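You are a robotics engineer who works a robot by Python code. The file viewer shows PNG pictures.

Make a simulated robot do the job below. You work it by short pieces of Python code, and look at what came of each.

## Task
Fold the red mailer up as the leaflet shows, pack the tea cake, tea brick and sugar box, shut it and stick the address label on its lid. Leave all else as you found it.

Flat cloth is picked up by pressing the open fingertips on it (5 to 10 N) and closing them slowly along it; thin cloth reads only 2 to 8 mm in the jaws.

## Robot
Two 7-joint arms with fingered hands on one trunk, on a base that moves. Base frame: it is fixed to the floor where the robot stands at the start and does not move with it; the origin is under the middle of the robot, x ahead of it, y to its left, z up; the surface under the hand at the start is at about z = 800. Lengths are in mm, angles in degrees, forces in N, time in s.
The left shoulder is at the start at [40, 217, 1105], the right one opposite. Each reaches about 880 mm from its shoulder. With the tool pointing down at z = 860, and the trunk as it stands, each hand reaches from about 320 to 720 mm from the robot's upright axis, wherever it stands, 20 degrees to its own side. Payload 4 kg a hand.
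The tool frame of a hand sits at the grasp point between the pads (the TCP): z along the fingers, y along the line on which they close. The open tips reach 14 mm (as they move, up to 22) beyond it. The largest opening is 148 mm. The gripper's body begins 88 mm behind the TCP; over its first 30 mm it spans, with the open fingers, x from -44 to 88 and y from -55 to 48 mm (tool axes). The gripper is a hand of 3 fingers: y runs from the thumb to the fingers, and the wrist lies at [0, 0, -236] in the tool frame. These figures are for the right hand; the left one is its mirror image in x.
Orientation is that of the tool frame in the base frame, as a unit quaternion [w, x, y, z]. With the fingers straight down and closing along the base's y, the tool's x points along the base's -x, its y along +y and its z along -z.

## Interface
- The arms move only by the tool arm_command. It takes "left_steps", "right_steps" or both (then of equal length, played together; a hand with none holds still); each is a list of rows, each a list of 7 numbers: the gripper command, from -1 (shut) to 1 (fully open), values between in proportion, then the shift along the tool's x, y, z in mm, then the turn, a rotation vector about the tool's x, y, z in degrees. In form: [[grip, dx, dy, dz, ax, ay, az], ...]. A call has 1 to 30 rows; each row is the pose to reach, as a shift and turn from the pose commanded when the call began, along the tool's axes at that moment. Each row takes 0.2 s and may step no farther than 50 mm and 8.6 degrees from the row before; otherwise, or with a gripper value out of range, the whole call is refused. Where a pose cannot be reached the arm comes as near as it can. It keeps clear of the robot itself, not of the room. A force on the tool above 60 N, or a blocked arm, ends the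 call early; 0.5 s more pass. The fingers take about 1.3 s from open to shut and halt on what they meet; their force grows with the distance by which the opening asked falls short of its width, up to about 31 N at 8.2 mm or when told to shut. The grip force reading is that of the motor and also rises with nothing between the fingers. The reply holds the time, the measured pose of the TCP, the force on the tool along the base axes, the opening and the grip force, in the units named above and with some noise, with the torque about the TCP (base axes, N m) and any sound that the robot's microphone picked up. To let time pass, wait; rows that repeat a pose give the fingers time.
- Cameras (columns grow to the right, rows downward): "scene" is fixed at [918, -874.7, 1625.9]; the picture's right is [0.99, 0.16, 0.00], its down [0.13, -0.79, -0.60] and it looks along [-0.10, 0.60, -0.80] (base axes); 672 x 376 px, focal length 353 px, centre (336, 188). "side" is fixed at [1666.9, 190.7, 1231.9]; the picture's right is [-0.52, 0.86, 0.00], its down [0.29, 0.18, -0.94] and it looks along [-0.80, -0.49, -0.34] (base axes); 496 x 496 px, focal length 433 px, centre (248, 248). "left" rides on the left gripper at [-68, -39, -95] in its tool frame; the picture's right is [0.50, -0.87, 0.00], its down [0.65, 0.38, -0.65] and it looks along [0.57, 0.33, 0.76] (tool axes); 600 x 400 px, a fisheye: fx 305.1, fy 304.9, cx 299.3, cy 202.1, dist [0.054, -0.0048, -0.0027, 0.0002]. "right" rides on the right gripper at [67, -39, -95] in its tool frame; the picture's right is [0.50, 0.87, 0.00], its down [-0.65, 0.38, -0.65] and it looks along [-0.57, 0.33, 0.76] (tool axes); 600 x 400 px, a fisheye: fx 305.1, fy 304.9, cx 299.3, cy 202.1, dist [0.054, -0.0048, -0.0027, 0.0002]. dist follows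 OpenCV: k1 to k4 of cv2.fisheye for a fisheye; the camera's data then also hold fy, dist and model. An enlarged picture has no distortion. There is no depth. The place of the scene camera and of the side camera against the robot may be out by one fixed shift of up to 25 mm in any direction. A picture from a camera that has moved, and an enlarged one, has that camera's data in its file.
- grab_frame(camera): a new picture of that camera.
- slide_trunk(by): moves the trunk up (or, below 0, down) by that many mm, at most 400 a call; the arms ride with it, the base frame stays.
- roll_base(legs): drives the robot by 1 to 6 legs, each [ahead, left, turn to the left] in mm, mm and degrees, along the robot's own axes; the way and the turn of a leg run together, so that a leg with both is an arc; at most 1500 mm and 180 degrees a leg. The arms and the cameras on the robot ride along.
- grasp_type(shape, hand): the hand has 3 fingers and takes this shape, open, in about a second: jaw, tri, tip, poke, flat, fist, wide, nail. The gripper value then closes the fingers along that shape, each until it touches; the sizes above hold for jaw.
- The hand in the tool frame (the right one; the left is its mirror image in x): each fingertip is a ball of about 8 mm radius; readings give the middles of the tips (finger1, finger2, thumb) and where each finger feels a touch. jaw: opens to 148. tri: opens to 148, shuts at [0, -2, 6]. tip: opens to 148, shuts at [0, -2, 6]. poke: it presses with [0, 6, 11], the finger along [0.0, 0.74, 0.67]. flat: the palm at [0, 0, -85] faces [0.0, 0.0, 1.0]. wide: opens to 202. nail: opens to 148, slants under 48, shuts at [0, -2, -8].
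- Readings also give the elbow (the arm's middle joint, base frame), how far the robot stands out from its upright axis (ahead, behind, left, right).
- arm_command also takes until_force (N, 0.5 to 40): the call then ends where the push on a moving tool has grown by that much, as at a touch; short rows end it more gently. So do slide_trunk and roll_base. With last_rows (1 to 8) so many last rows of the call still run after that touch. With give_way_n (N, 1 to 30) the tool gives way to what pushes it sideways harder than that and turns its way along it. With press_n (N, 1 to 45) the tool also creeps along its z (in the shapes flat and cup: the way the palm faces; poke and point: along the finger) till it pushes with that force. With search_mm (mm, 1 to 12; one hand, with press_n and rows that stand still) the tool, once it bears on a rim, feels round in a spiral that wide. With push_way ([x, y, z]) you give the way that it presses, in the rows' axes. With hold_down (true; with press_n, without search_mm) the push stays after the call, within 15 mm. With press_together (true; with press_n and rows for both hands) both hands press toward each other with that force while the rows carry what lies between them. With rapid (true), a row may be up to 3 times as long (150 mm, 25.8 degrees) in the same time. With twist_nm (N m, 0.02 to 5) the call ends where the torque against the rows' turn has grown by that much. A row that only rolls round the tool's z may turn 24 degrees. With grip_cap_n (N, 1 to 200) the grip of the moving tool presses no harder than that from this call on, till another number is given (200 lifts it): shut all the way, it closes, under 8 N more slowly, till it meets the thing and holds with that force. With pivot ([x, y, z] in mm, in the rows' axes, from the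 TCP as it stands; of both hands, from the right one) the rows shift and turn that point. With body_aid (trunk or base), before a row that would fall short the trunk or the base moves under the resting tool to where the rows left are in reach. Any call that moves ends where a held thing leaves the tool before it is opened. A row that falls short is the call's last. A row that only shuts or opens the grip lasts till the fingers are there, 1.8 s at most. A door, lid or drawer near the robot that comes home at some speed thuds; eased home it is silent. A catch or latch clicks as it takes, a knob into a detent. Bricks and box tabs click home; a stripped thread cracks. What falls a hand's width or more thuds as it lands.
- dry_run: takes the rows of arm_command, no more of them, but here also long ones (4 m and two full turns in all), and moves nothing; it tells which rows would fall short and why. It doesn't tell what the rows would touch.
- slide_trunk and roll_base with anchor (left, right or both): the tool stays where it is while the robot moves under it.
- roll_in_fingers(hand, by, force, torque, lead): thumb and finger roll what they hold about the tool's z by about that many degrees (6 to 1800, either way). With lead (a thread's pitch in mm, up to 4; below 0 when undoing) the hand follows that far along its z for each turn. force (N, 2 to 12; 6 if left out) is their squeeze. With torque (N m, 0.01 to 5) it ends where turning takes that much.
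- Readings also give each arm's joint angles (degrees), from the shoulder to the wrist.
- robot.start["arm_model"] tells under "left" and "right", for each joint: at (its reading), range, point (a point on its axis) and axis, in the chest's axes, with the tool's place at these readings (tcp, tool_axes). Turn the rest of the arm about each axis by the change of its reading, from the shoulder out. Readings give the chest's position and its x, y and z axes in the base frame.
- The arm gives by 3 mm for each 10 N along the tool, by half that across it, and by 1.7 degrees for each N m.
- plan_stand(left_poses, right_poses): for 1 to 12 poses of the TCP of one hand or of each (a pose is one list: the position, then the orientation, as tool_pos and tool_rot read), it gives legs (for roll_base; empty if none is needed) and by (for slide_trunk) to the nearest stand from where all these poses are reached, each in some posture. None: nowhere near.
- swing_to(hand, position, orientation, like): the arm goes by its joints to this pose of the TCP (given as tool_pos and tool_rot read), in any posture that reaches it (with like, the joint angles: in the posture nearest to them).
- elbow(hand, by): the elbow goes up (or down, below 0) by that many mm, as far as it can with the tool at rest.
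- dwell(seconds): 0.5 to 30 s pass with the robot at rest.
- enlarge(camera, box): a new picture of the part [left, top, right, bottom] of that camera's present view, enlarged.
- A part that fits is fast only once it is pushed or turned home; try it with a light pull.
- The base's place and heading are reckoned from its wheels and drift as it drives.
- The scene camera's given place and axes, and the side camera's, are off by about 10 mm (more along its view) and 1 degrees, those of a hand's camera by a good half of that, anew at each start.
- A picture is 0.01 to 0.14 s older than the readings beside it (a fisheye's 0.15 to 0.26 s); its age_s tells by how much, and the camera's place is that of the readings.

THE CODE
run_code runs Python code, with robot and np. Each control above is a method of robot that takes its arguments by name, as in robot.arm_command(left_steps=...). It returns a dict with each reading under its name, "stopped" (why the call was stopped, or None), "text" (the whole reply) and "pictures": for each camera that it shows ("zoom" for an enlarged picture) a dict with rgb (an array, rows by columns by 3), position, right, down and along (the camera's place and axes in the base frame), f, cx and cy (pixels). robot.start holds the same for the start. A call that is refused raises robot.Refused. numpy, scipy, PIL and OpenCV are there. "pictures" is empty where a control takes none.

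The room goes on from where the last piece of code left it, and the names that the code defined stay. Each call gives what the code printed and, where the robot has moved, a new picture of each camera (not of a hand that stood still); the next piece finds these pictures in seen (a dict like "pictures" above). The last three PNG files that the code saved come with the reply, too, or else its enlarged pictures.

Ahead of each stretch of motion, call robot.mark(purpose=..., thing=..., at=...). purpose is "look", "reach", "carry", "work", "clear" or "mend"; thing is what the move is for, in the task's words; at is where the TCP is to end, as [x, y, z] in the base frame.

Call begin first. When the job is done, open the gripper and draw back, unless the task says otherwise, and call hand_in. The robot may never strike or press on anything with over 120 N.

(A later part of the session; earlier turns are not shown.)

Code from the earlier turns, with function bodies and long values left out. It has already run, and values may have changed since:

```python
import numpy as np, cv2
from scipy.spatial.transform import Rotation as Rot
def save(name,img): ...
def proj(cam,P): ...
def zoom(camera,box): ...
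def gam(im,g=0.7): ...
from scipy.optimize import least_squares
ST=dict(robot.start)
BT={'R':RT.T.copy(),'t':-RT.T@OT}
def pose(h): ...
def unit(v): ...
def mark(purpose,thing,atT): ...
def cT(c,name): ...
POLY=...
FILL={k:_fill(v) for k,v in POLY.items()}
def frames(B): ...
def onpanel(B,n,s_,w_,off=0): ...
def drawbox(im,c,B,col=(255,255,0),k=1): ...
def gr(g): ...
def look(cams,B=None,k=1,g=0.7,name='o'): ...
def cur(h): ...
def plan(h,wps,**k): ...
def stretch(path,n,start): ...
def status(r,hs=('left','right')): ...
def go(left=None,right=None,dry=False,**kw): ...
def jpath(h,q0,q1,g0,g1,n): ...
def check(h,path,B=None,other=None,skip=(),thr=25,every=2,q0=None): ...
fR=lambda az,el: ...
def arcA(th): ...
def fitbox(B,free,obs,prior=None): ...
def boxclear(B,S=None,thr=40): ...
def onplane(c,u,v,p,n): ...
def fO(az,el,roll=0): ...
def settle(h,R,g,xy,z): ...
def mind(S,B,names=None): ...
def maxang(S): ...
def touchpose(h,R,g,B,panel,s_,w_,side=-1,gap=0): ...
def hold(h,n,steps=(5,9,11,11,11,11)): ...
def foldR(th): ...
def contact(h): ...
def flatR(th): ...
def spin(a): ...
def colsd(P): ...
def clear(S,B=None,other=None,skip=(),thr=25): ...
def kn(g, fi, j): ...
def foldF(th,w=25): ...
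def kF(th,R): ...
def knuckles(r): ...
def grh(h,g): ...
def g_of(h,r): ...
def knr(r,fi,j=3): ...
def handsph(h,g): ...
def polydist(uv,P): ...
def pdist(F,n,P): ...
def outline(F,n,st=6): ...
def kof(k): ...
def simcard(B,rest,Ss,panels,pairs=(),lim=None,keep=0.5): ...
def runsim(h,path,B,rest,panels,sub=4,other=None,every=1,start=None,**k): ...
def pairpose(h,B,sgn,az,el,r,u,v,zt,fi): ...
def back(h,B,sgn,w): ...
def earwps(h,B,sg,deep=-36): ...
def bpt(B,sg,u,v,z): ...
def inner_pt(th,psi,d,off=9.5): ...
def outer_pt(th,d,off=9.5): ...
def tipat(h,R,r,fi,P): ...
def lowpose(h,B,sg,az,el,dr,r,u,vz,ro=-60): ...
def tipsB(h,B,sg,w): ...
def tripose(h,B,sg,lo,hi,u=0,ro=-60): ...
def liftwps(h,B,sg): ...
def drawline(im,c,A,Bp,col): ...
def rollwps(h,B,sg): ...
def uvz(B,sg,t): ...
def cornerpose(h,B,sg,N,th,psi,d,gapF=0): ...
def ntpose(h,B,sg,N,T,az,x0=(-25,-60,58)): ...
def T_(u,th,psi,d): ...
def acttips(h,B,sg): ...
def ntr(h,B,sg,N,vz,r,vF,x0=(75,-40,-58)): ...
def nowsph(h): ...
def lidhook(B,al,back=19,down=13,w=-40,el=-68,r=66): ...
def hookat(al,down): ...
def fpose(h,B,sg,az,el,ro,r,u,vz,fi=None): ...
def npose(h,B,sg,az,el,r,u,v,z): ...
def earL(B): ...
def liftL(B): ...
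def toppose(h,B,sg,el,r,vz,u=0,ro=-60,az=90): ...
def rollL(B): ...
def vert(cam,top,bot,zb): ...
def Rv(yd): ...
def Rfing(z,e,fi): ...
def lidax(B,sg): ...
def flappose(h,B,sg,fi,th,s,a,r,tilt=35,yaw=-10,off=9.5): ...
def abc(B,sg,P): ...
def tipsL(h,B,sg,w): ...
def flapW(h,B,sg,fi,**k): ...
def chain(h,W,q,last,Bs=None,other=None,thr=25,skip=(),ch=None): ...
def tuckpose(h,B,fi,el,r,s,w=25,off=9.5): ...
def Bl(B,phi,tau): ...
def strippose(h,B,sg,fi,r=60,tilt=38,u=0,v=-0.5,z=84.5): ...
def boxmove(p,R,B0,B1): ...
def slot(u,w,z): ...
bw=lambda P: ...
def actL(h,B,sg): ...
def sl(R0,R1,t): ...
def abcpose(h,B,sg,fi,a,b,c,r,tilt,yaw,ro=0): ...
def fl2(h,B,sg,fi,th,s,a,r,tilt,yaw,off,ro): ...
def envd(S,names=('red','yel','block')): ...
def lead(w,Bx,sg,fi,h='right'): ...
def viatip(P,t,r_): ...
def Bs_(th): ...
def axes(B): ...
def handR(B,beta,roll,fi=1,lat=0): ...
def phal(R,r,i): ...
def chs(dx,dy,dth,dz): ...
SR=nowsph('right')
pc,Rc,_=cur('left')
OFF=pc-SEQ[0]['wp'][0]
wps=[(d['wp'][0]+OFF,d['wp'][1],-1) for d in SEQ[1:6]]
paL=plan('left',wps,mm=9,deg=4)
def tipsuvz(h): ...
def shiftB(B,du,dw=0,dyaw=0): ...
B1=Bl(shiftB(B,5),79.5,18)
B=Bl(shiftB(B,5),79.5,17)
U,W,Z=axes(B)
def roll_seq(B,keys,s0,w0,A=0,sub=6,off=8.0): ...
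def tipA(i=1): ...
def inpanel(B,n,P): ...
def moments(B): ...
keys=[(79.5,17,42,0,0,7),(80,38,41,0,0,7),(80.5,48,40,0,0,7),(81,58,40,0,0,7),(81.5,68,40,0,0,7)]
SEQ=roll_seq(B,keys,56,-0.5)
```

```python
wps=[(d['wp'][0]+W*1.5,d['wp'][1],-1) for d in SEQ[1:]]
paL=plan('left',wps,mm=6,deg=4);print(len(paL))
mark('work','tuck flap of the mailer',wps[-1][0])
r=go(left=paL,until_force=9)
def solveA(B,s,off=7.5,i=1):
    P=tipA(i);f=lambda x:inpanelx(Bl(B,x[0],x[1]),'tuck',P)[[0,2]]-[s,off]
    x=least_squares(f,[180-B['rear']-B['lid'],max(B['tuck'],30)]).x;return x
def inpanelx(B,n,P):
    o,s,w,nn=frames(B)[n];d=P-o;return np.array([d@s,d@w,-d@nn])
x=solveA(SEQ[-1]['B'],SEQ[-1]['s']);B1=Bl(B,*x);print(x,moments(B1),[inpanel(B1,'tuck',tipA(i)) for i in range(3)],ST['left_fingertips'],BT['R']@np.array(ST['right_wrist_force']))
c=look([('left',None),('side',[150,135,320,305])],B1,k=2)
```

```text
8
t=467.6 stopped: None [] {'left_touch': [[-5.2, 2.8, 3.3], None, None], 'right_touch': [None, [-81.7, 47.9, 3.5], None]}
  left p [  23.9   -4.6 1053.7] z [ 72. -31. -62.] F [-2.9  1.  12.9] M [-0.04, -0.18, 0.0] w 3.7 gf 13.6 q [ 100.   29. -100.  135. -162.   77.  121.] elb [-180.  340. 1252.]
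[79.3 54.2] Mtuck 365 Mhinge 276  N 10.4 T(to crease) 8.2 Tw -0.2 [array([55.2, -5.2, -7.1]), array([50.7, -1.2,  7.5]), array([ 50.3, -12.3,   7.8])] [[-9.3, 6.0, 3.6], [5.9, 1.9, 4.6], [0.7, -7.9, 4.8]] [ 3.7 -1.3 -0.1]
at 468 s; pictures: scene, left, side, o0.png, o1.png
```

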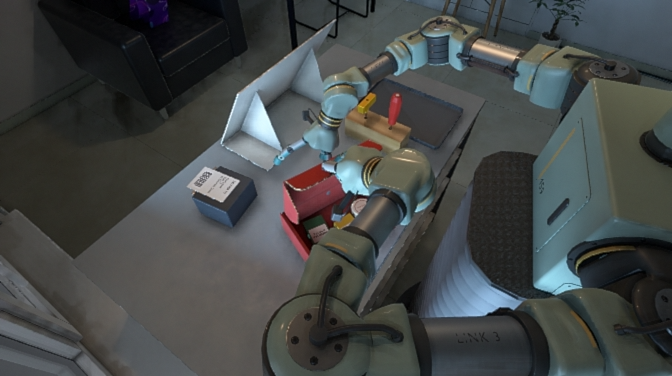

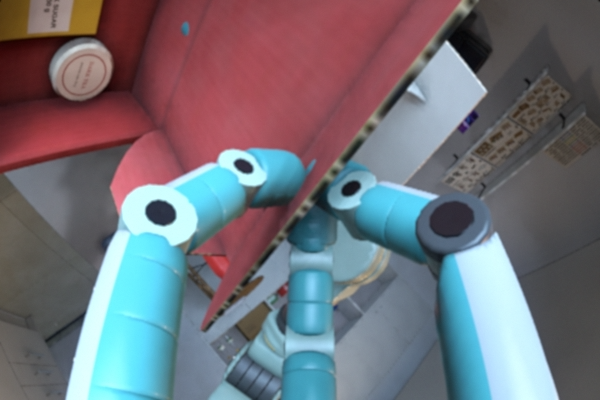

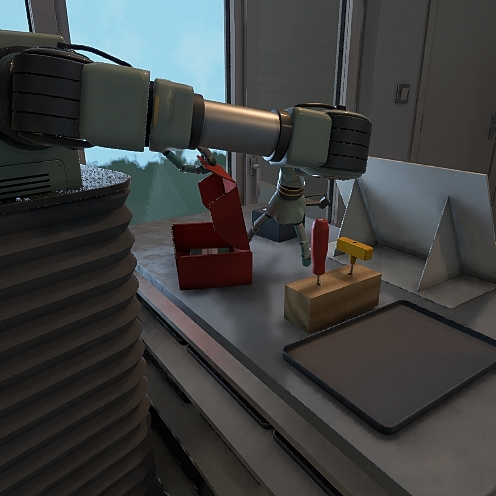

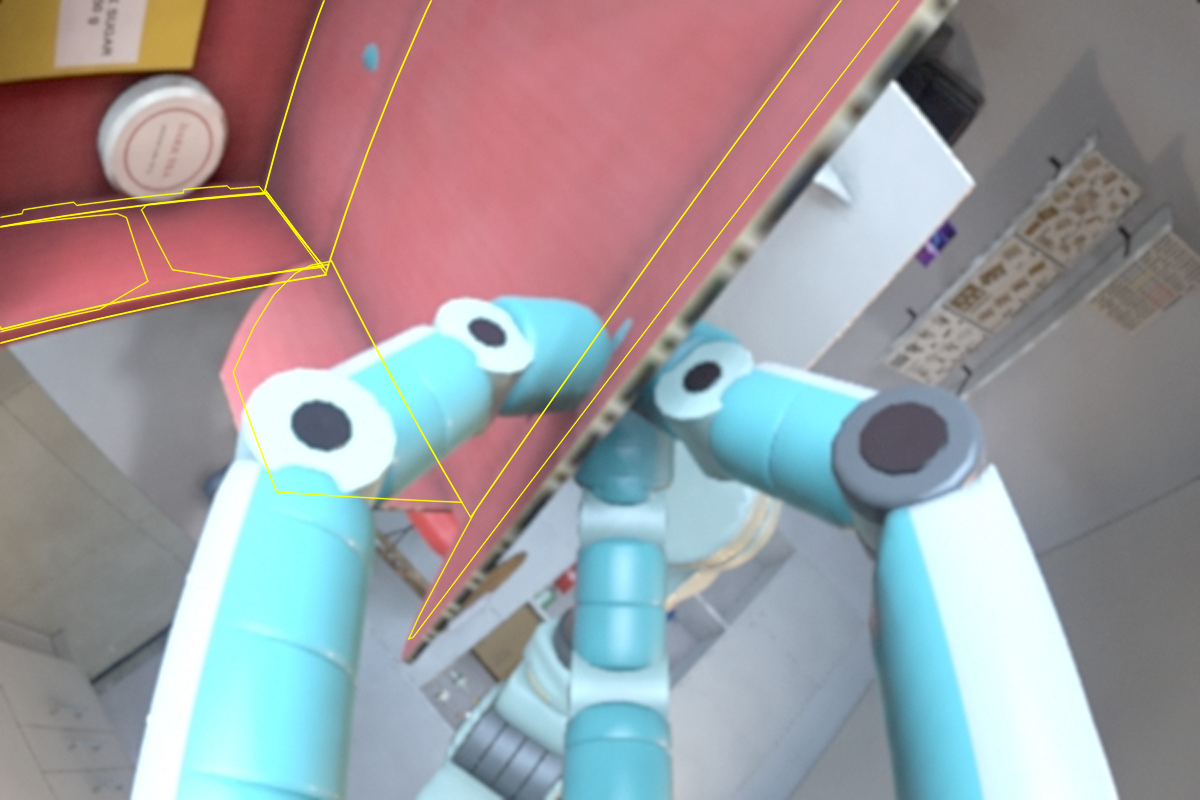

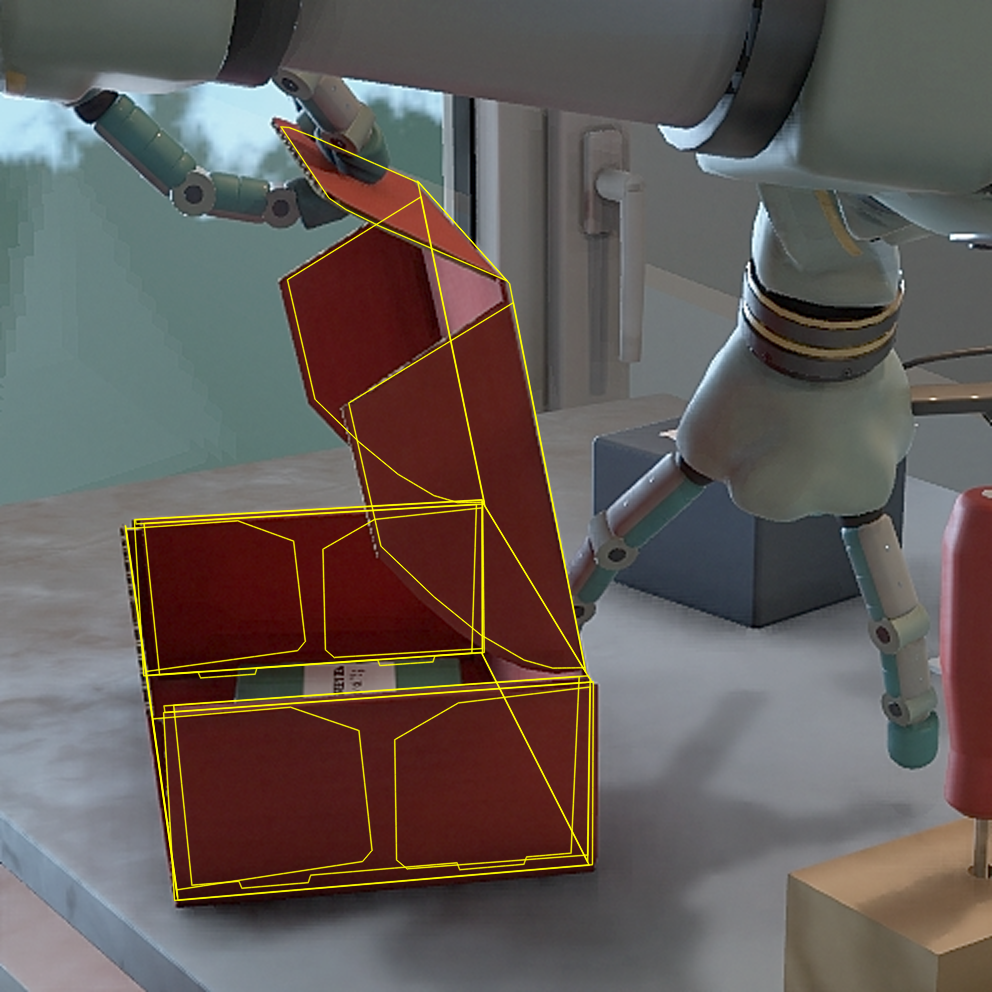

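```python
B=Bl(B,79,54.5)
keys=[(79,54.5,39,0,0,7),(79,64,40,0,0,7),(78.5,74,41,0,0,7)]
SEQ=roll_seq(B,keys,50.7,-1.2,off=7.5)
OFF=cur('left')[0]-SEQ[0]['wp'][0];print(OFF@U,OFF@W,OFF[2])
wps=[(d['wp'][0]+OFF*f,d['wp'][1],-1) for d,f in zip(SEQ[1:],(0.9,0.8))]
paL=plan('left',wps,mm=6,deg=4);print(len(paL));o=check('left',paL,None,SR,thr=15,every=2)
mark('work','tuck flap of the mailer',wps[-1][0])
r=go(left=paL,until_force=9,grip_cap_n=7)
x=solveA(SEQ[-1]['B'],SEQ[-1]['s']);B1=Bl(B,*x);print(x,SEQ[-1]['s'],moments(B1),[inpanel(B1,'tuck',tipA(i)) for i in range(3)],ST['left_fingertips'],BT['R']@np.array(ST['right_wrist_force']))
c=look([('left',None),('side',[150,135,320,305])],B1,k=2)
```

```text
2.17975294153879 2.1999999999999997 -6.999745435229897
4
0 [  23.   -5. 1045.] [  98.   29. -101.  133. -161.   77.  120.] elb [-182.  339. 1242.]  
2 [  19.   -3. 1034.] [  98.   29. -102.  134. -161.   76.  120.] elb [-182.  339. 1239.]  
3 [  18.   -3. 1032.] [  98.   29. -102.  134. -161.   76.  120.] elb [-182.  339. 1238.]  
t=469.0 stopped: None [] {'left_touch': [[-10.2, 5.6, 3.4], None, [-1.7, -5.3, 9.6]], 'right_touch': [None, [-82.9, 47.9, 2.2], None]}
  left p [  19.6   -2.5 1038.2] z [ 71. -31. -63.] F [-2.1 -1.3 10.6] M [-0.04, -0.22, -0.01] w 4.3 gf 6.8 q [  98.   30. -101.  135. -164.   77.  121.] elb [-182.  342. 1240.]
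[79.2 73. ] 48.396165387367496 Mtuck 326 Mhinge 412  N 10.4 T(to crease) 2.6 Tw -2.1 [array([ 57.3,  -4.8, -10.7]), array([48.4, -1.4,  7.5]), array([ 47.9, -12.5,   7.7])] [[-13.2, 9.1, 7.0], [5.9, 1.9, 4.6], [0.7, -7.9, 4.8]] [ 5.  -0.9  0. ]
at 469 s; pictures: scene, left, side, o0.png, o1.png
```

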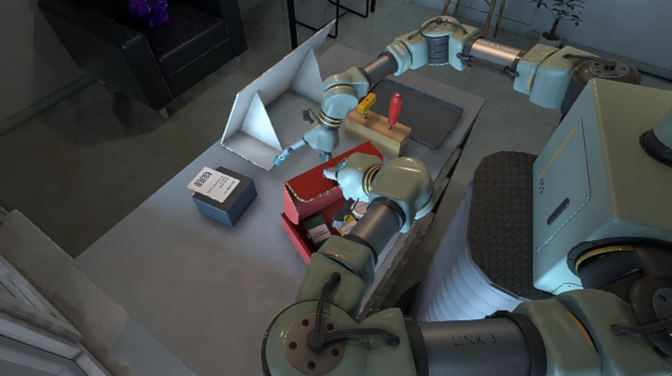

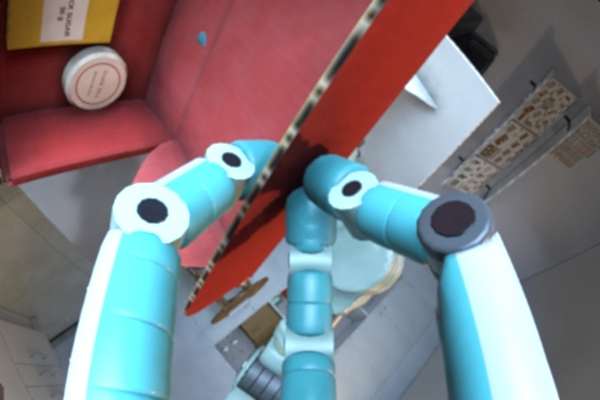

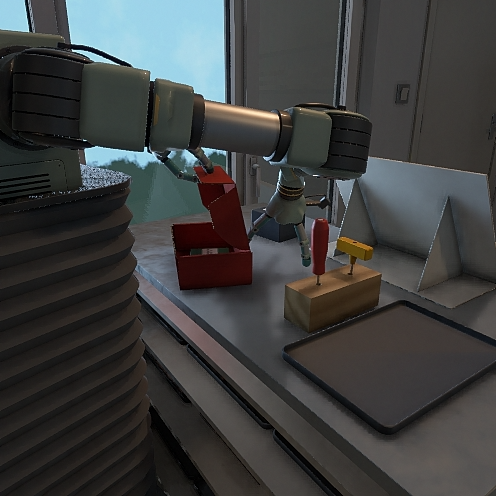

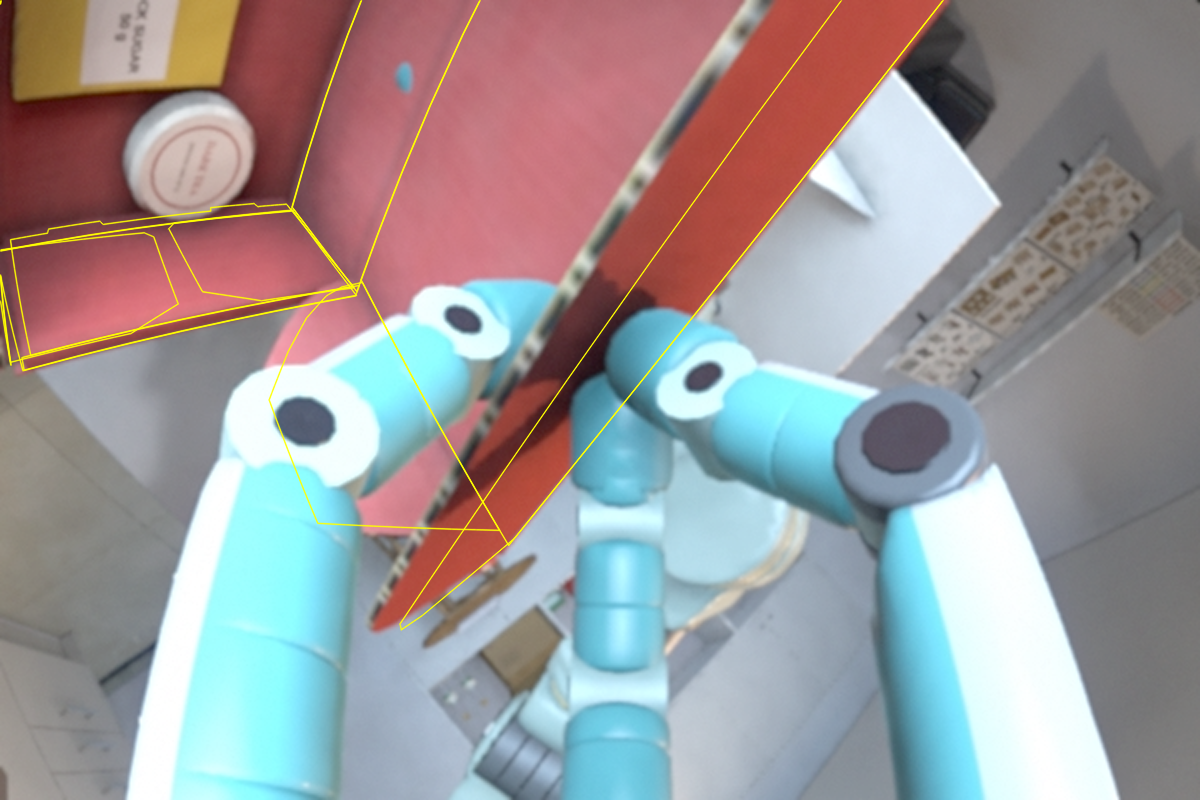

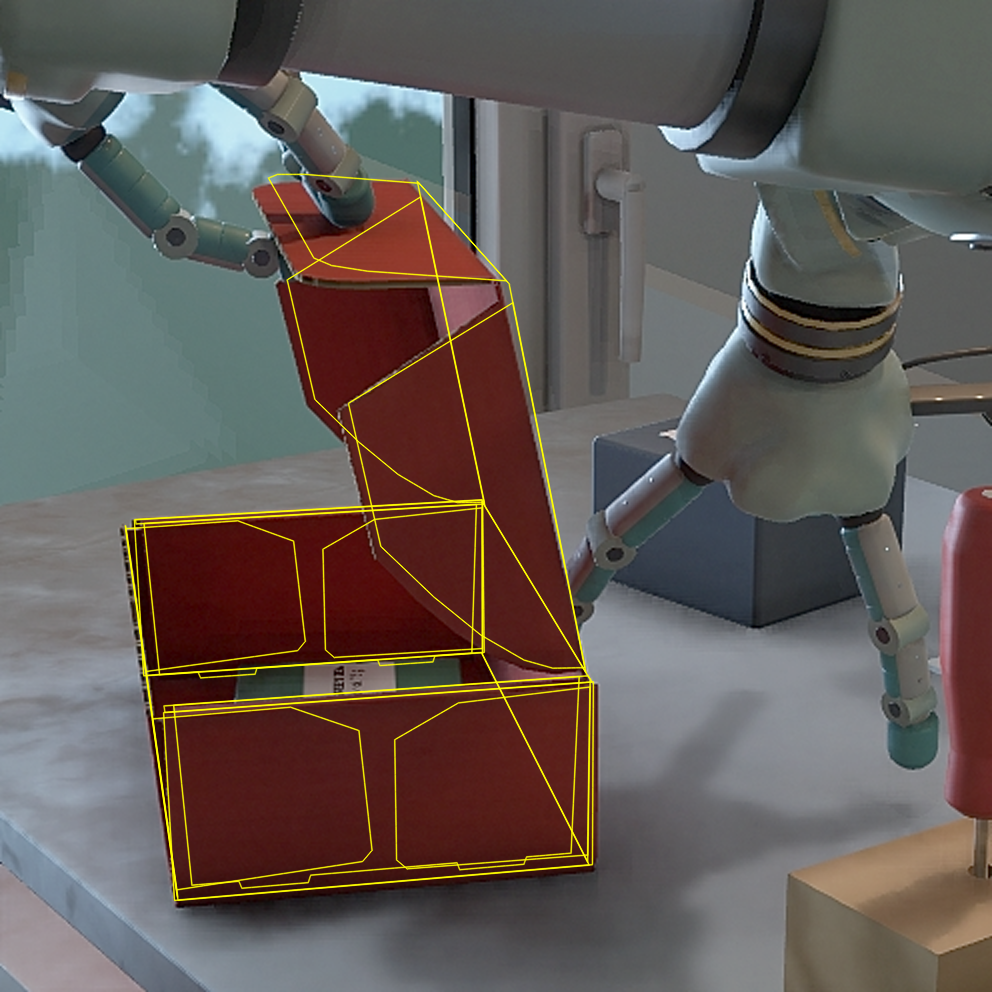

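```python
print(POLY['tuck'],POLY['dust'])
POLY['tuck']=[(s*70.5/67,w) for s,w in POLY['tuck']];FILL['tuck']=FILL['tuck']*[70.5/67,1]
B=Bl(B,77.8,77);print([inpanel(B,'tuck',tipA(i)) for i in range(3)],moments(B))
p,R=pose('left');pc,Rc,_=cur('left');print('beta',np.degrees(np.arcsin(-R[2,2])),(pc-p)@U,(pc-p)@W,(pc-p)[2])
n=20;keys=[]
for i in range(n+1):
    t=i/n;keys.append((np.interp(t,[0,.4,1],[77.8,75,64]),np.interp(t,[0,.4,1],[77,84,93]),np.interp(t,[0,.3,1],[41,43,54]),np.interp(t,[0,.12,.7,1],[0,0,30,33]),0,7.5+(64-7.5)*t))
keys+=[(58,95,55,33,0,64),(50,97,56,33,0,64),(42,100,57,33,0,64),(34,103,58,33,0,64),(28,105,58,33,0,64),(23,105,58,33,0,64),(17,103,58,33,0,64)]
SEQ=roll_seq(B,keys,45,-1.4,off=8.8)
q=np.array(ST['left_joint angles']);last=cur('left');SR=nowsph('right')
for d in SEQ:
    print(d['k'].round(),'s%.0f w%.0f'%(d['s'],d['w']),end='');q,last=chain('left',[d['wp']],q,last,d['B'],SR,14)
```

```text
[(0, -106), (50, -106), (62, -100), (67, -88), (67, 88), (62, 100), (50, 106), (0, 106)] [(0, 2), (12, 5), (22, 11), (36, 25), (50, 44), (65, 68), (65, 123), (0, 145)]
[array([54.4, -4.8, -4.4]), array([43.8, -1.4, 12.8]), array([ 43.3, -12.5,  13. ])] Mtuck 286 Mhinge 412  N 10.6 T(to crease) 1.6 Tw -2.1
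beta 39.29399476353062 -1.1847497471583548 0.5519688058927976 -5.785226996854362
[78. 77. 41.  0.  0.  8.] s45 w-1  [  18.   -0. 1036.] [  87.   30.  -89.  134. -163.   86.  107.] elb [-185.  346. 1184.] e0 tuck/tip2:-8
[77. 78. 41.  0.  0. 10.] s45 w-2  [  18.    3. 1033.] [  86.   31.  -88.  134. -163.   87.  105.] elb [-187.  348. 1178.] e0 tuck/tip2:-6
[77. 79. 42.  0.  0. 13.] s45 w-2  [  17.    6. 1031.] [  85.   31.  -87.  134. -162.   87.  104.] elb [-190.  350. 1173.] e0 tuck/tip2:-4
[77. 80. 42.  2.  0. 16.] s45 w-2  [  16.    9. 1029.] [  84.   32.  -86.  134. -162.   88.  101.] elb [-192.  353. 1168.] e0 tuck/f2:-1
[76. 80. 42.  4.  0. 19.] s45 w-2  [  16.   13. 1028.] [  84.   32.  -85.  134. -162.   88.   98.] elb [-194.  355. 1165.] e0 tuck/tip1:-0
[76. 81. 43.  7.  0. 22.] s45 w-2  [  16.   16. 1026.] [  83.   33.  -84.  134. -161.   88.   94.] elb [-196.  357. 1161.] e0 tuck/tip1:-0
[76. 82. 43.  9.  0. 24.] s45 w-2  [  16.   19. 1025.] [  82.   33.  -84.  133. -161.   88.   90.] elb [-199.  359. 1159.] e0 tuck/tip1:-0
[75. 83. 44. 12.  0. 27.] s44 w-2  [  17.   22. 1024.] [  82.   33.  -83.  133. -160.   88.   86.] elb [-200.  359. 1156.] e0 tuck/tip1:-0
[75. 84. 45. 14.  0. 30.] s44 w-2  [  18.   25. 1024.] [  82.   33.  -82.  132. -159.   89.   82.] elb [-201.  361. 1156.] e0 tuck/tip1:-0
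[74. 85. 45. 17.  0. 33.] s44 w-2  [  17.   29. 1022.] [  82.   34.  -82.  132. -157.   88.   79.] elb [-203.  362. 1157.] e0 tuck/tip1:-0
[73. 86. 46. 20.  0. 36.] s44 w-2  [  17.   32. 1021.] [  82.   34.  -82.  132. -156.   88.   76.] elb [-204.  364. 1160.] e0 tuck/tip1:-0
[72. 86. 47. 22.  0. 39.] s44 w-2  [  18.   36. 1020.] [  83.   35.  -83.  131. -155.   88.   73.] elb [-205.  366. 1163.] e0 tuck/tip1:-1
[71. 87. 48. 25.  0. 41.] s43 w-2  [  18.   39. 1019.] [  83.   35.  -83.  131. -153.   87.   70.] elb [-206.  367. 1166.] e0 tuck/tip1:-1
[70. 88. 48. 27.  0. 44.] s43 w-2  [  19.   42. 1018.] [  84.   35.  -84.  130. -152.   86.   67.] elb [-207.  369. 1170.] e0 tuck/tip1:-1
[70. 88. 49. 30.  0. 47.] s43 w-2  [  20.   45. 1018.] [  85.   35.  -84.  129. -150.   86.   64.] elb [-208.  370. 1173.] e0 tuck/tip1:-1
[69. 89. 50. 30.  0. 50.] s42 w-3  [  20.   48. 1016.] [  85.   36.  -84.  129. -149.   86.   63.] elb [-209.  371. 1175.] e0 tuck/tip1:-1 lid/tipT:14
[68. 90. 51. 31.  0. 53.] s42 w-3  [  20.   51. 1014.] [  85.   36.  -84.  128. -148.   85.   62.] elb [-210.  372. 1176.] e0 tuck/tip1:-0 lid/tipT:13
[67. 91. 52. 32.  0. 56.] s42 w-3  [  20.   55. 1013.] [  86.   36.  -85.  128. -147.   85.   61.] elb [-211.  373. 1177.] e0 tuck/tip1:-0 lid/tipT:13
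[66. 92. 52. 32.  0. 58.] s41 w-4  [  20.   58. 1011.] [  86.   36.  -85.  127. -146.   85.   60.] elb [-213.  374. 1179.] e0 tuck/tip1:-0 lid/tipT:13
[65. 92. 53. 32.  0. 61.] s41 w-4  [  20.   61. 1010.] [  86.   37.  -85.  127. -145.   85.   58.] elb [-213.  375. 1180.] e0 tuck/tip1:-0
[64. 93. 54. 33.  0. 64.] s41 w-4  [  20.   65. 1008.] [  86.   37.  -85.  126. -144.   85.   57.] elb [-214.  376. 1181.] e0 tuck/tip1:-0
[58. 95. 55. 33.  0. 64.] s40 w-4  [ 10.  69. 995.] [  85.   38.  -86.  127. -145.   85.   57.] elb [-219.  380. 1175.] e0 tuck/tip1:-0 lid/tipT:12
[50. 97. 56. 33.  0. 64.] s38 w-4  [ -1.  74. 978.] [  84.   39.  -88.  129. -147.   85.   58.] elb [-226.  385. 1166.] e0 tuck/tip1:-0 lid/tipT:12
[ 42. 100.  57.  33.   0.  64.] s37 w-4  [-10.  77. 959.] [  82.   40.  -89.  130. -149.   84.   59.] elb [-230.  387. 1156.] e0 tuck/tip1:-1 lid/tipT:11
[ 34. 103.  58.  33.   0.  64.] s35 w-4  [-16.  80. 939.] [  80.   40.  -90.  130. -151.   84.   59.] elb [-234.  389. 1145.] e0 tuck/tip1:-0 lid/tipT:10
[ 28. 105.  58.  33.   0.  64.] s34 w-4  [-20.  82. 923.] [  78.   40.  -91.  130. -153.   83.   60.] elb [-238.  390. 1135.] e0 tuck/tip1:-0 lid/tipT:8 dustm/tipT:13
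[ 23. 105.  58.  33.   0.  64.] s34 w-4  [-22.  83. 911.] [  76.   41.  -92.  130. -155.   82.   60.] elb [-241.  390. 1128.] e0 tuck/tip1:-0 lid/tipT:5 dustm/tipT:11
[ 17. 103.  58.  33.   0.  64.] s33 w-4  [-25.  84. 895.] [  75.   41.  -93.  129. -157.   80.   61.] elb [-245.  391. 1119.] e0 tuck/tip1:-0 lid/tipT:2 front/tip1:7 dustm/tipT:9
at 469 s; pictures: none, as the robot has not moved
```

```python
def drawtips(im,c,k=1,hs=('left','right')):
    for h in hs:
        p,R=pose(h)
        for t in ST[h+'_fingertips']:
            P=p+R@np.array(t);d=P-c['position'];e=unit(np.cross(d,[0,0,1.]));f=unit(np.cross(d,e))
            Q=np.array([P+8*(e*np.cos(a)+f*np.sin(a)) for a in np.linspace(0,2*np.pi,24)])
            if d@c['along']>0: cv2.polylines(im,[((proj(c,Q)+.5)*k*16-8).astype(np.int32)],True,(0,255,0),1,cv2.LINE_AA,4)
    return im
def look2(cams,B,k=2,g=0.7):
    out=[]
    for i,(nm,box) in enumerate(cams):
        c=zoom(nm,box) if box is not None else robot.grab_frame(camera=nm)['pictures'][nm]
        ct=cT(c,nm);im=cv2.resize(gam(c['rgb'],g),None,fx=k,fy=k,interpolation=cv2.INTER_CUBIC)
        if B is not None: im=drawbox(im,ct,B,k=k)
        im=drawtips(np.ascontiguousarray(im),ct,k);save('o%d.png'%i,im);ct['raw']=c;out.append(ct)
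    return out
B=Bl(B,78.1,76.2)
c=look2([('left',None),('side',[180,140,260,220])],B)
print([inpanel(B,'tuck',tipA(i)) for i in range(3)])
```

```text
[array([55.1, -4.8, -5.7]), array([44.8, -1.4, 11.8]), array([ 44.3, -12.5,  12. ])]
at 469 s; pictures: o0.png, o1.png
```

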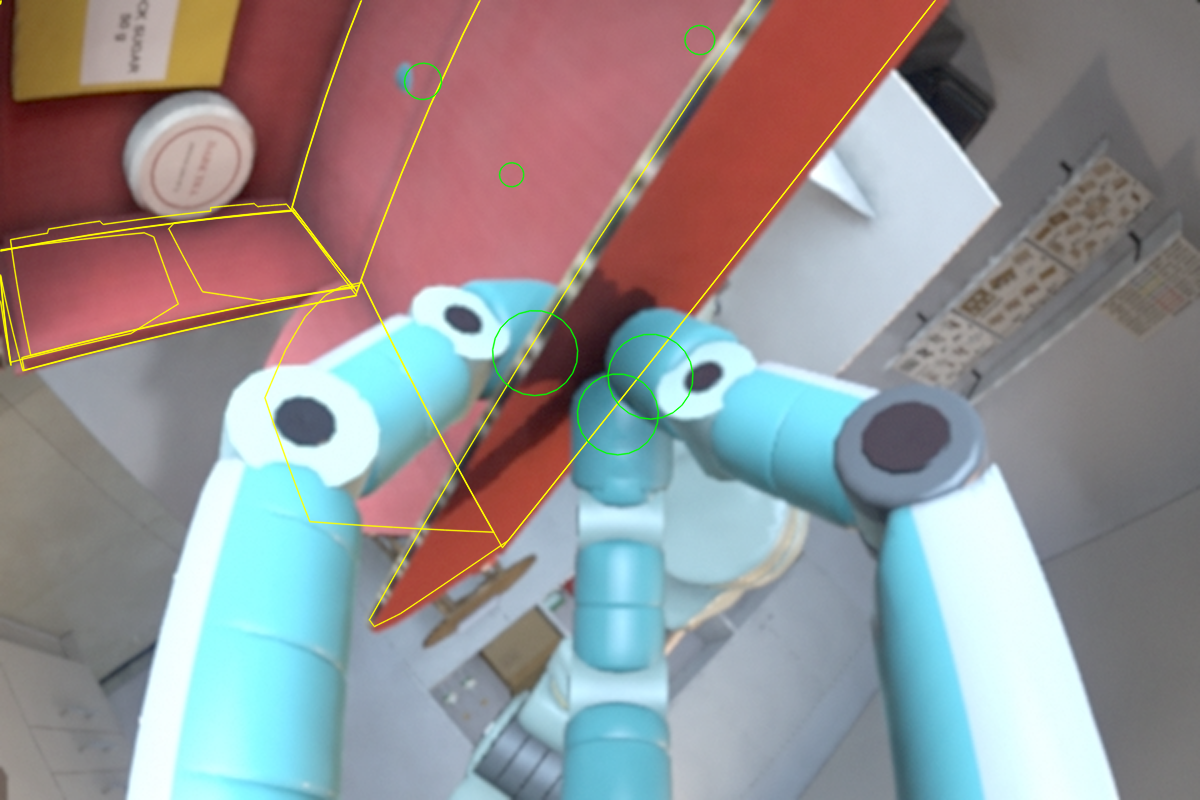

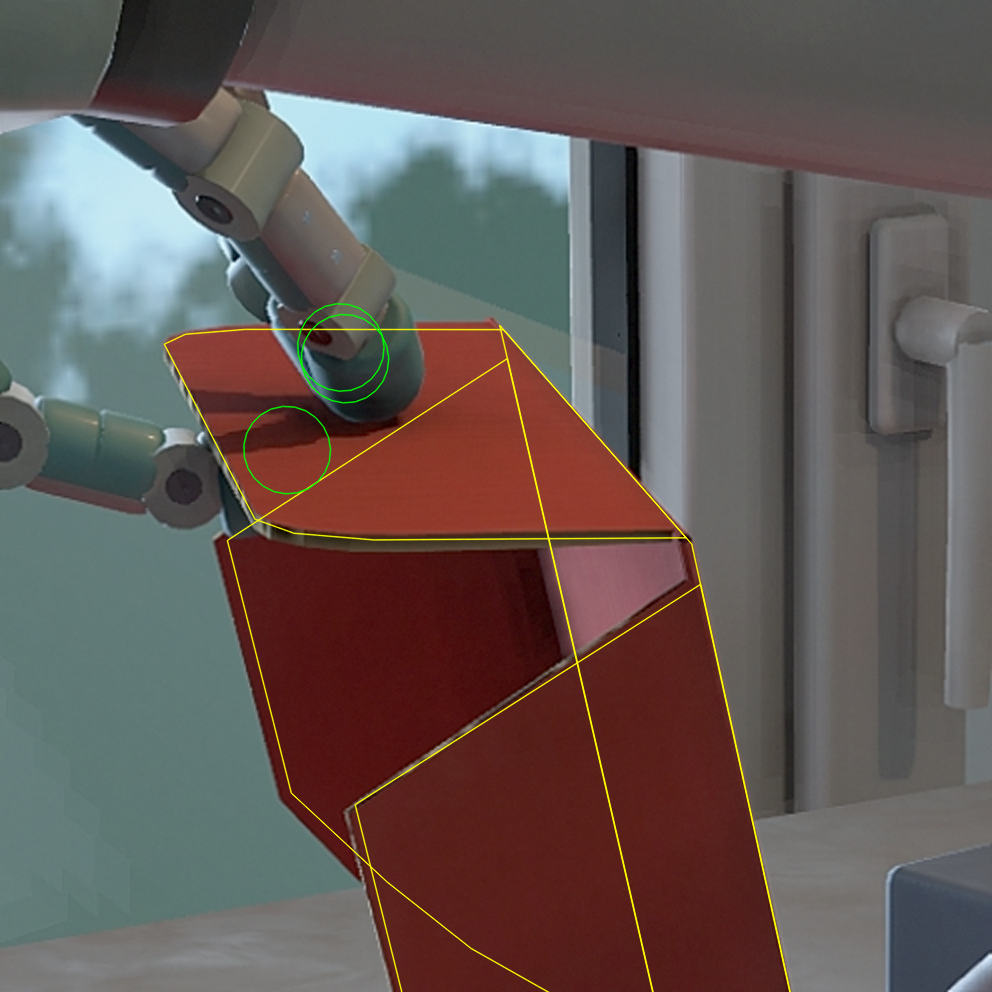

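```python
n=17;keys=[(78.1,76.2,39.5,0,0,7.5),(77.8,77.5,40.5,0,0,16.5)]
for i in range(1,n+1):
    t=i/n;keys.append((np.interp(t,[0,.4,1],[77.8,75,64]),np.interp(t,[0,.4,1],[77.5,85,93]),np.interp(t,[0,.3,1],[40.5,44,54]),np.interp(t,[0,.65,1],[0,30,33]),0,16.5+(64-16.5)*t))
keys+=[(62,93.7,54.3,33,0,64),(60,94.4,54.7,33,0,64),(58,95,55,33,0,64)]
SEQ=roll_seq(B,keys,44.8,-1.4,off=9.5)
def cmdwp(d,off):
    nn=frames(d['B'])['tuck'][3];return (d['wp'][0]+nn*(9.5-off),d['wp'][1],d['wp'][2])
paL=[cmdwp(d,np.interp(d['k'][5],[7.5,25,64],[6.5,8,6])) for d in SEQ[1:]]
print(len(paL),(paL[0][0]-cur('left')[0]).round(1),[round(float(x[2]),2) for x in paL])
mark('work','lid of the mailer',paL[-1][0])
r=go(left=paL,until_force=8,grip_cap_n=200)
x=solveA(SEQ[-1]['B'],SEQ[-1]['s'],9.0);B1=Bl(B,*x);print(x,SEQ[-1]['s'],moments(B1),[inpanel(B1,'tuck',tipA(i)) for i in range(3)],ST['left_fingertips'],BT['R']@np.array(ST['right_wrist_force']))
c=look2([('left',None),('side',[150,135,280,295]),('scene',[260,115,420,285])],B1,k=1.7)
```

```text
21 [ 0.6 11.4 -2.2] [-0.77, -0.69, -0.62, -0.54, -0.47, -0.39, -0.32, -0.24, -0.17, -0.09, -0.02, 0.06, 0.14, 0.21, 0.29, 0.36, 0.44, 0.51, 0.51, 0.51, 0.51]
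t=474.2 stopped: None [] {'left_touch': [None, [59.9, 31.5, 14.7], [-3.5, -57.8, 7.9]]}
  left p [ 12.8  68.9 993.9] z [ 53. -24. -81.] F [-1.5 -0.1  3.9] M [-0.25, 0.06, -0.18] w 113.8 gf 7.0 q [ 110.   34. -117.  128. -138.   57.   82.] elb [-217.  363. 1291.]
[57.4 95.3] 38.635875976653445 Mtuck 110 Mhinge 256  N 3.9 T(to crease) -1.3 Tw -0.7 [array([  86.8, -103.7,    8.7]), array([38.6, -4.2,  9. ]), array([-23. , -98.1,   3.8])] [[-55.0, 31.5, 5.3], [55.6, 33.9, 4.8], [0.0, -63.8, 6.2]] [ 0.3 -0.4 -0.5]
at 474 s; pictures: scene, left, side, o0.png, o1.png, o2.png
```

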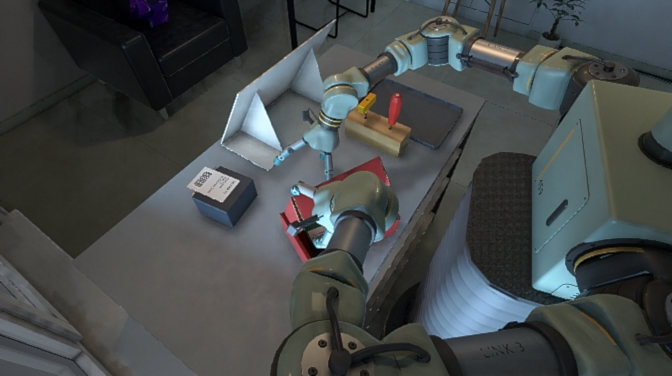

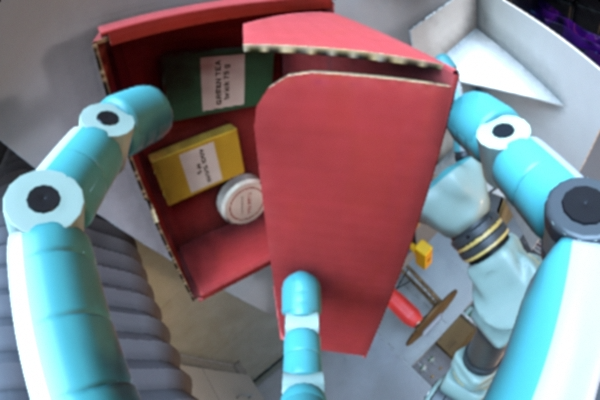

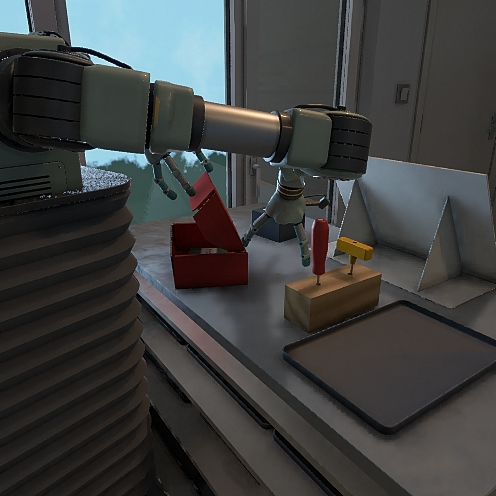

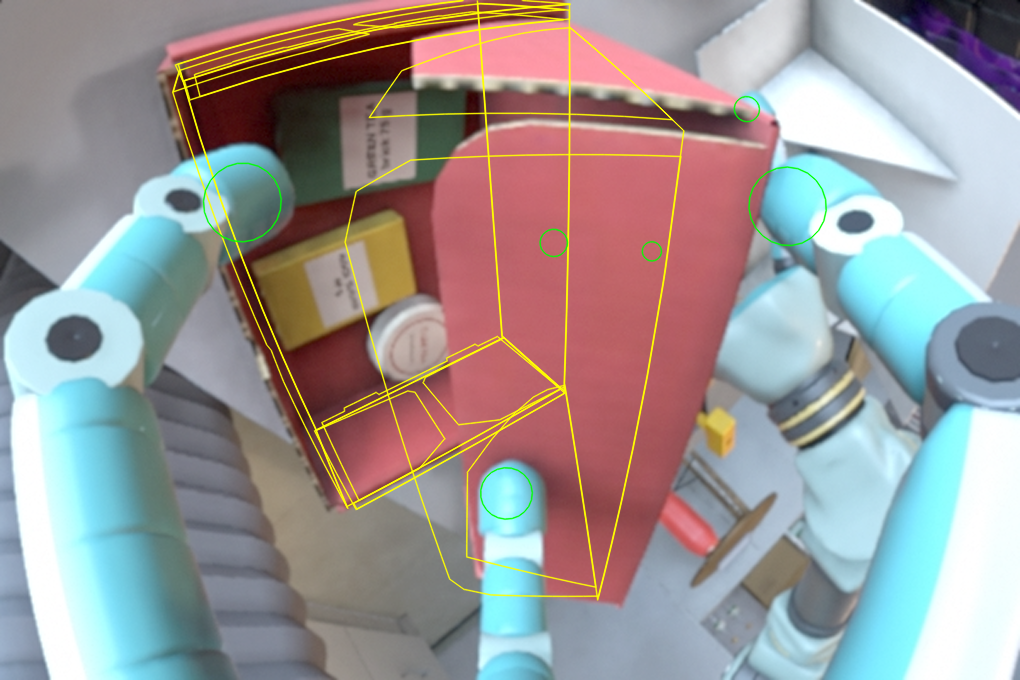

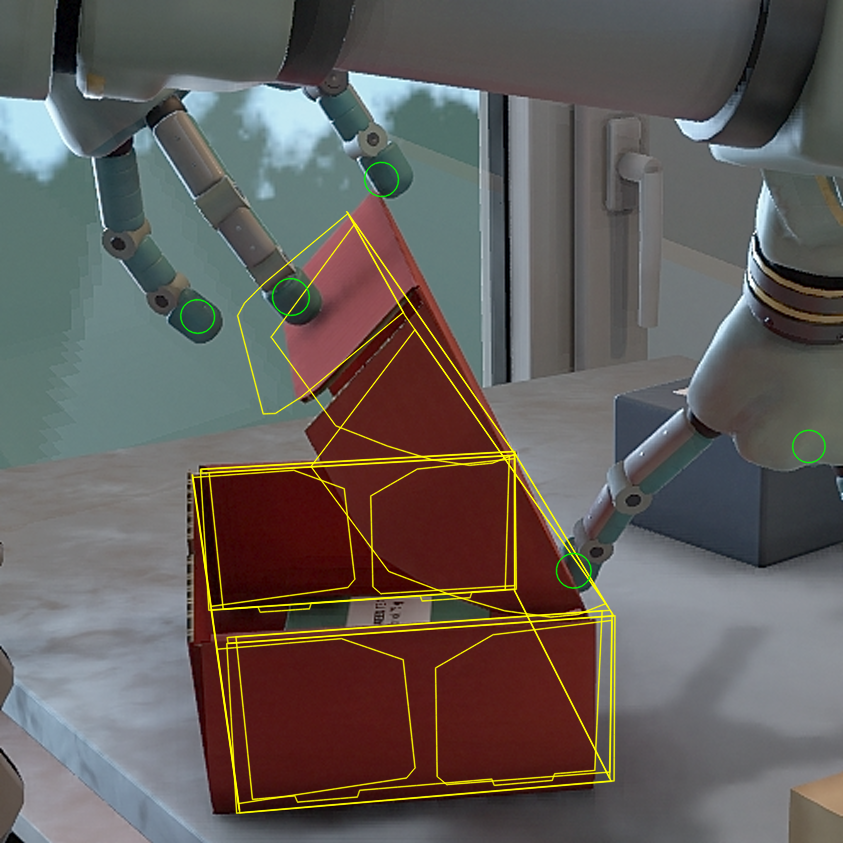

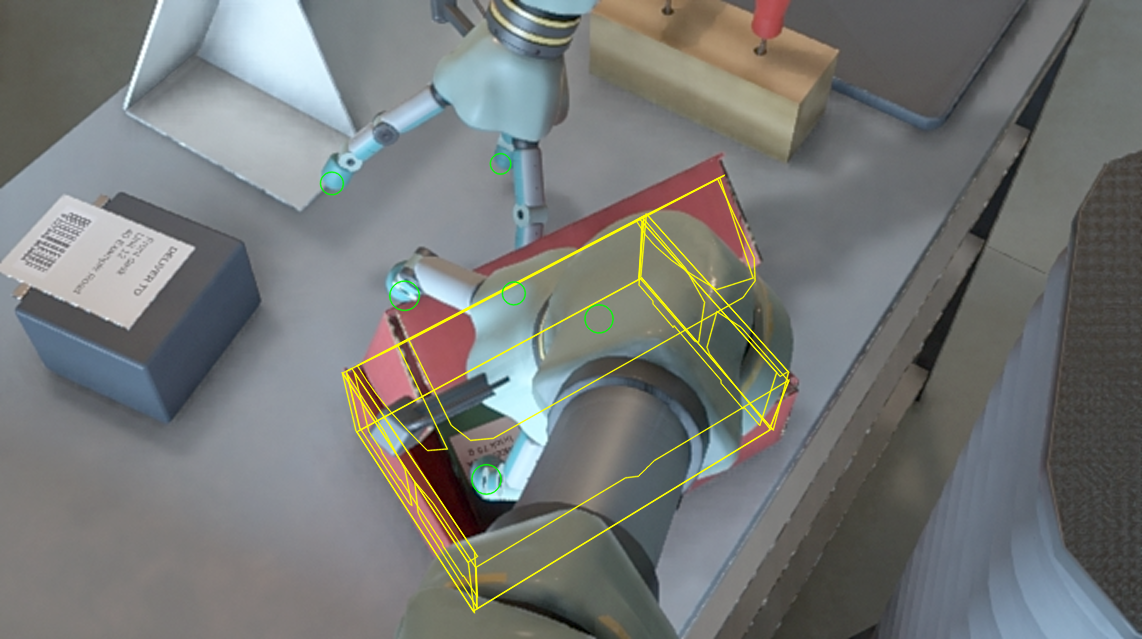

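```python
cl,cs,cc=c;k=1.7
obs=[(cl,778/k,122/k,'lid',152,-111.3,-1),(cl,622/k,604/k,'lid',152,111.3,-1),(cl,435/k,195/k,'tuck',70.5,-88,-1),(cl,160/k,70/k,'front',75,-119),(cl,335/k,510/k,'front',75,119),
     (cs,420/k,288/k,'lid',152,111.3),(cs,378/k,196/k,'lid',152,-111.3),(cs,213/k,814/k,'base',78.2,123,-1.5),(cs,594/k,790/k,'base',-78.2,123,-1.5),(cs,517/k,452/k,'rear',75,-119),(cs,302/k,400/k,'tuck',68,97)]
B1=fitbox(Bl(B,64,105),['x','y','yaw','lid','tuck'],obs);print('phi',180-B1['rear']-B1['lid'],moments(B1))
print([inpanel(B1,'tuck',tipA(i)) for i in range(3)],inpanel(B1,'lid',tipA(2)))
pR,RR=pose('right');print(inpanel(B1,'rear',pR+RR@np.array(ST['right_fingertips'][1])))
c=look2([('left',None),('right',None),('side',[150,135,280,295])],B1,k=1.7)
```

```text
{'x': np.float64(17.5), 'y': np.float64(-4.9), 'yaw': np.float64(154.6), 'lid': np.float64(26.1), 'tuck': np.float64(109.1)} res [1.  1.6 1.5 3.1 2.2 1.  3.  1.7 2.3 0.9 1.3]
phi 64.37204332880754 Mtuck 169 Mhinge 244  N 3.7 T(to crease) -1.8 Tw -0.8
[array([102.9, -97.6,  24. ]), array([52.2,  0.3, 15.7]), array([ -5.6, -95.6,   5.9])] [159.4 -95.6   3.3]
[56.6 11.8  9.6]
at 474 s; pictures: o0.png, o1.png, o2.png
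```

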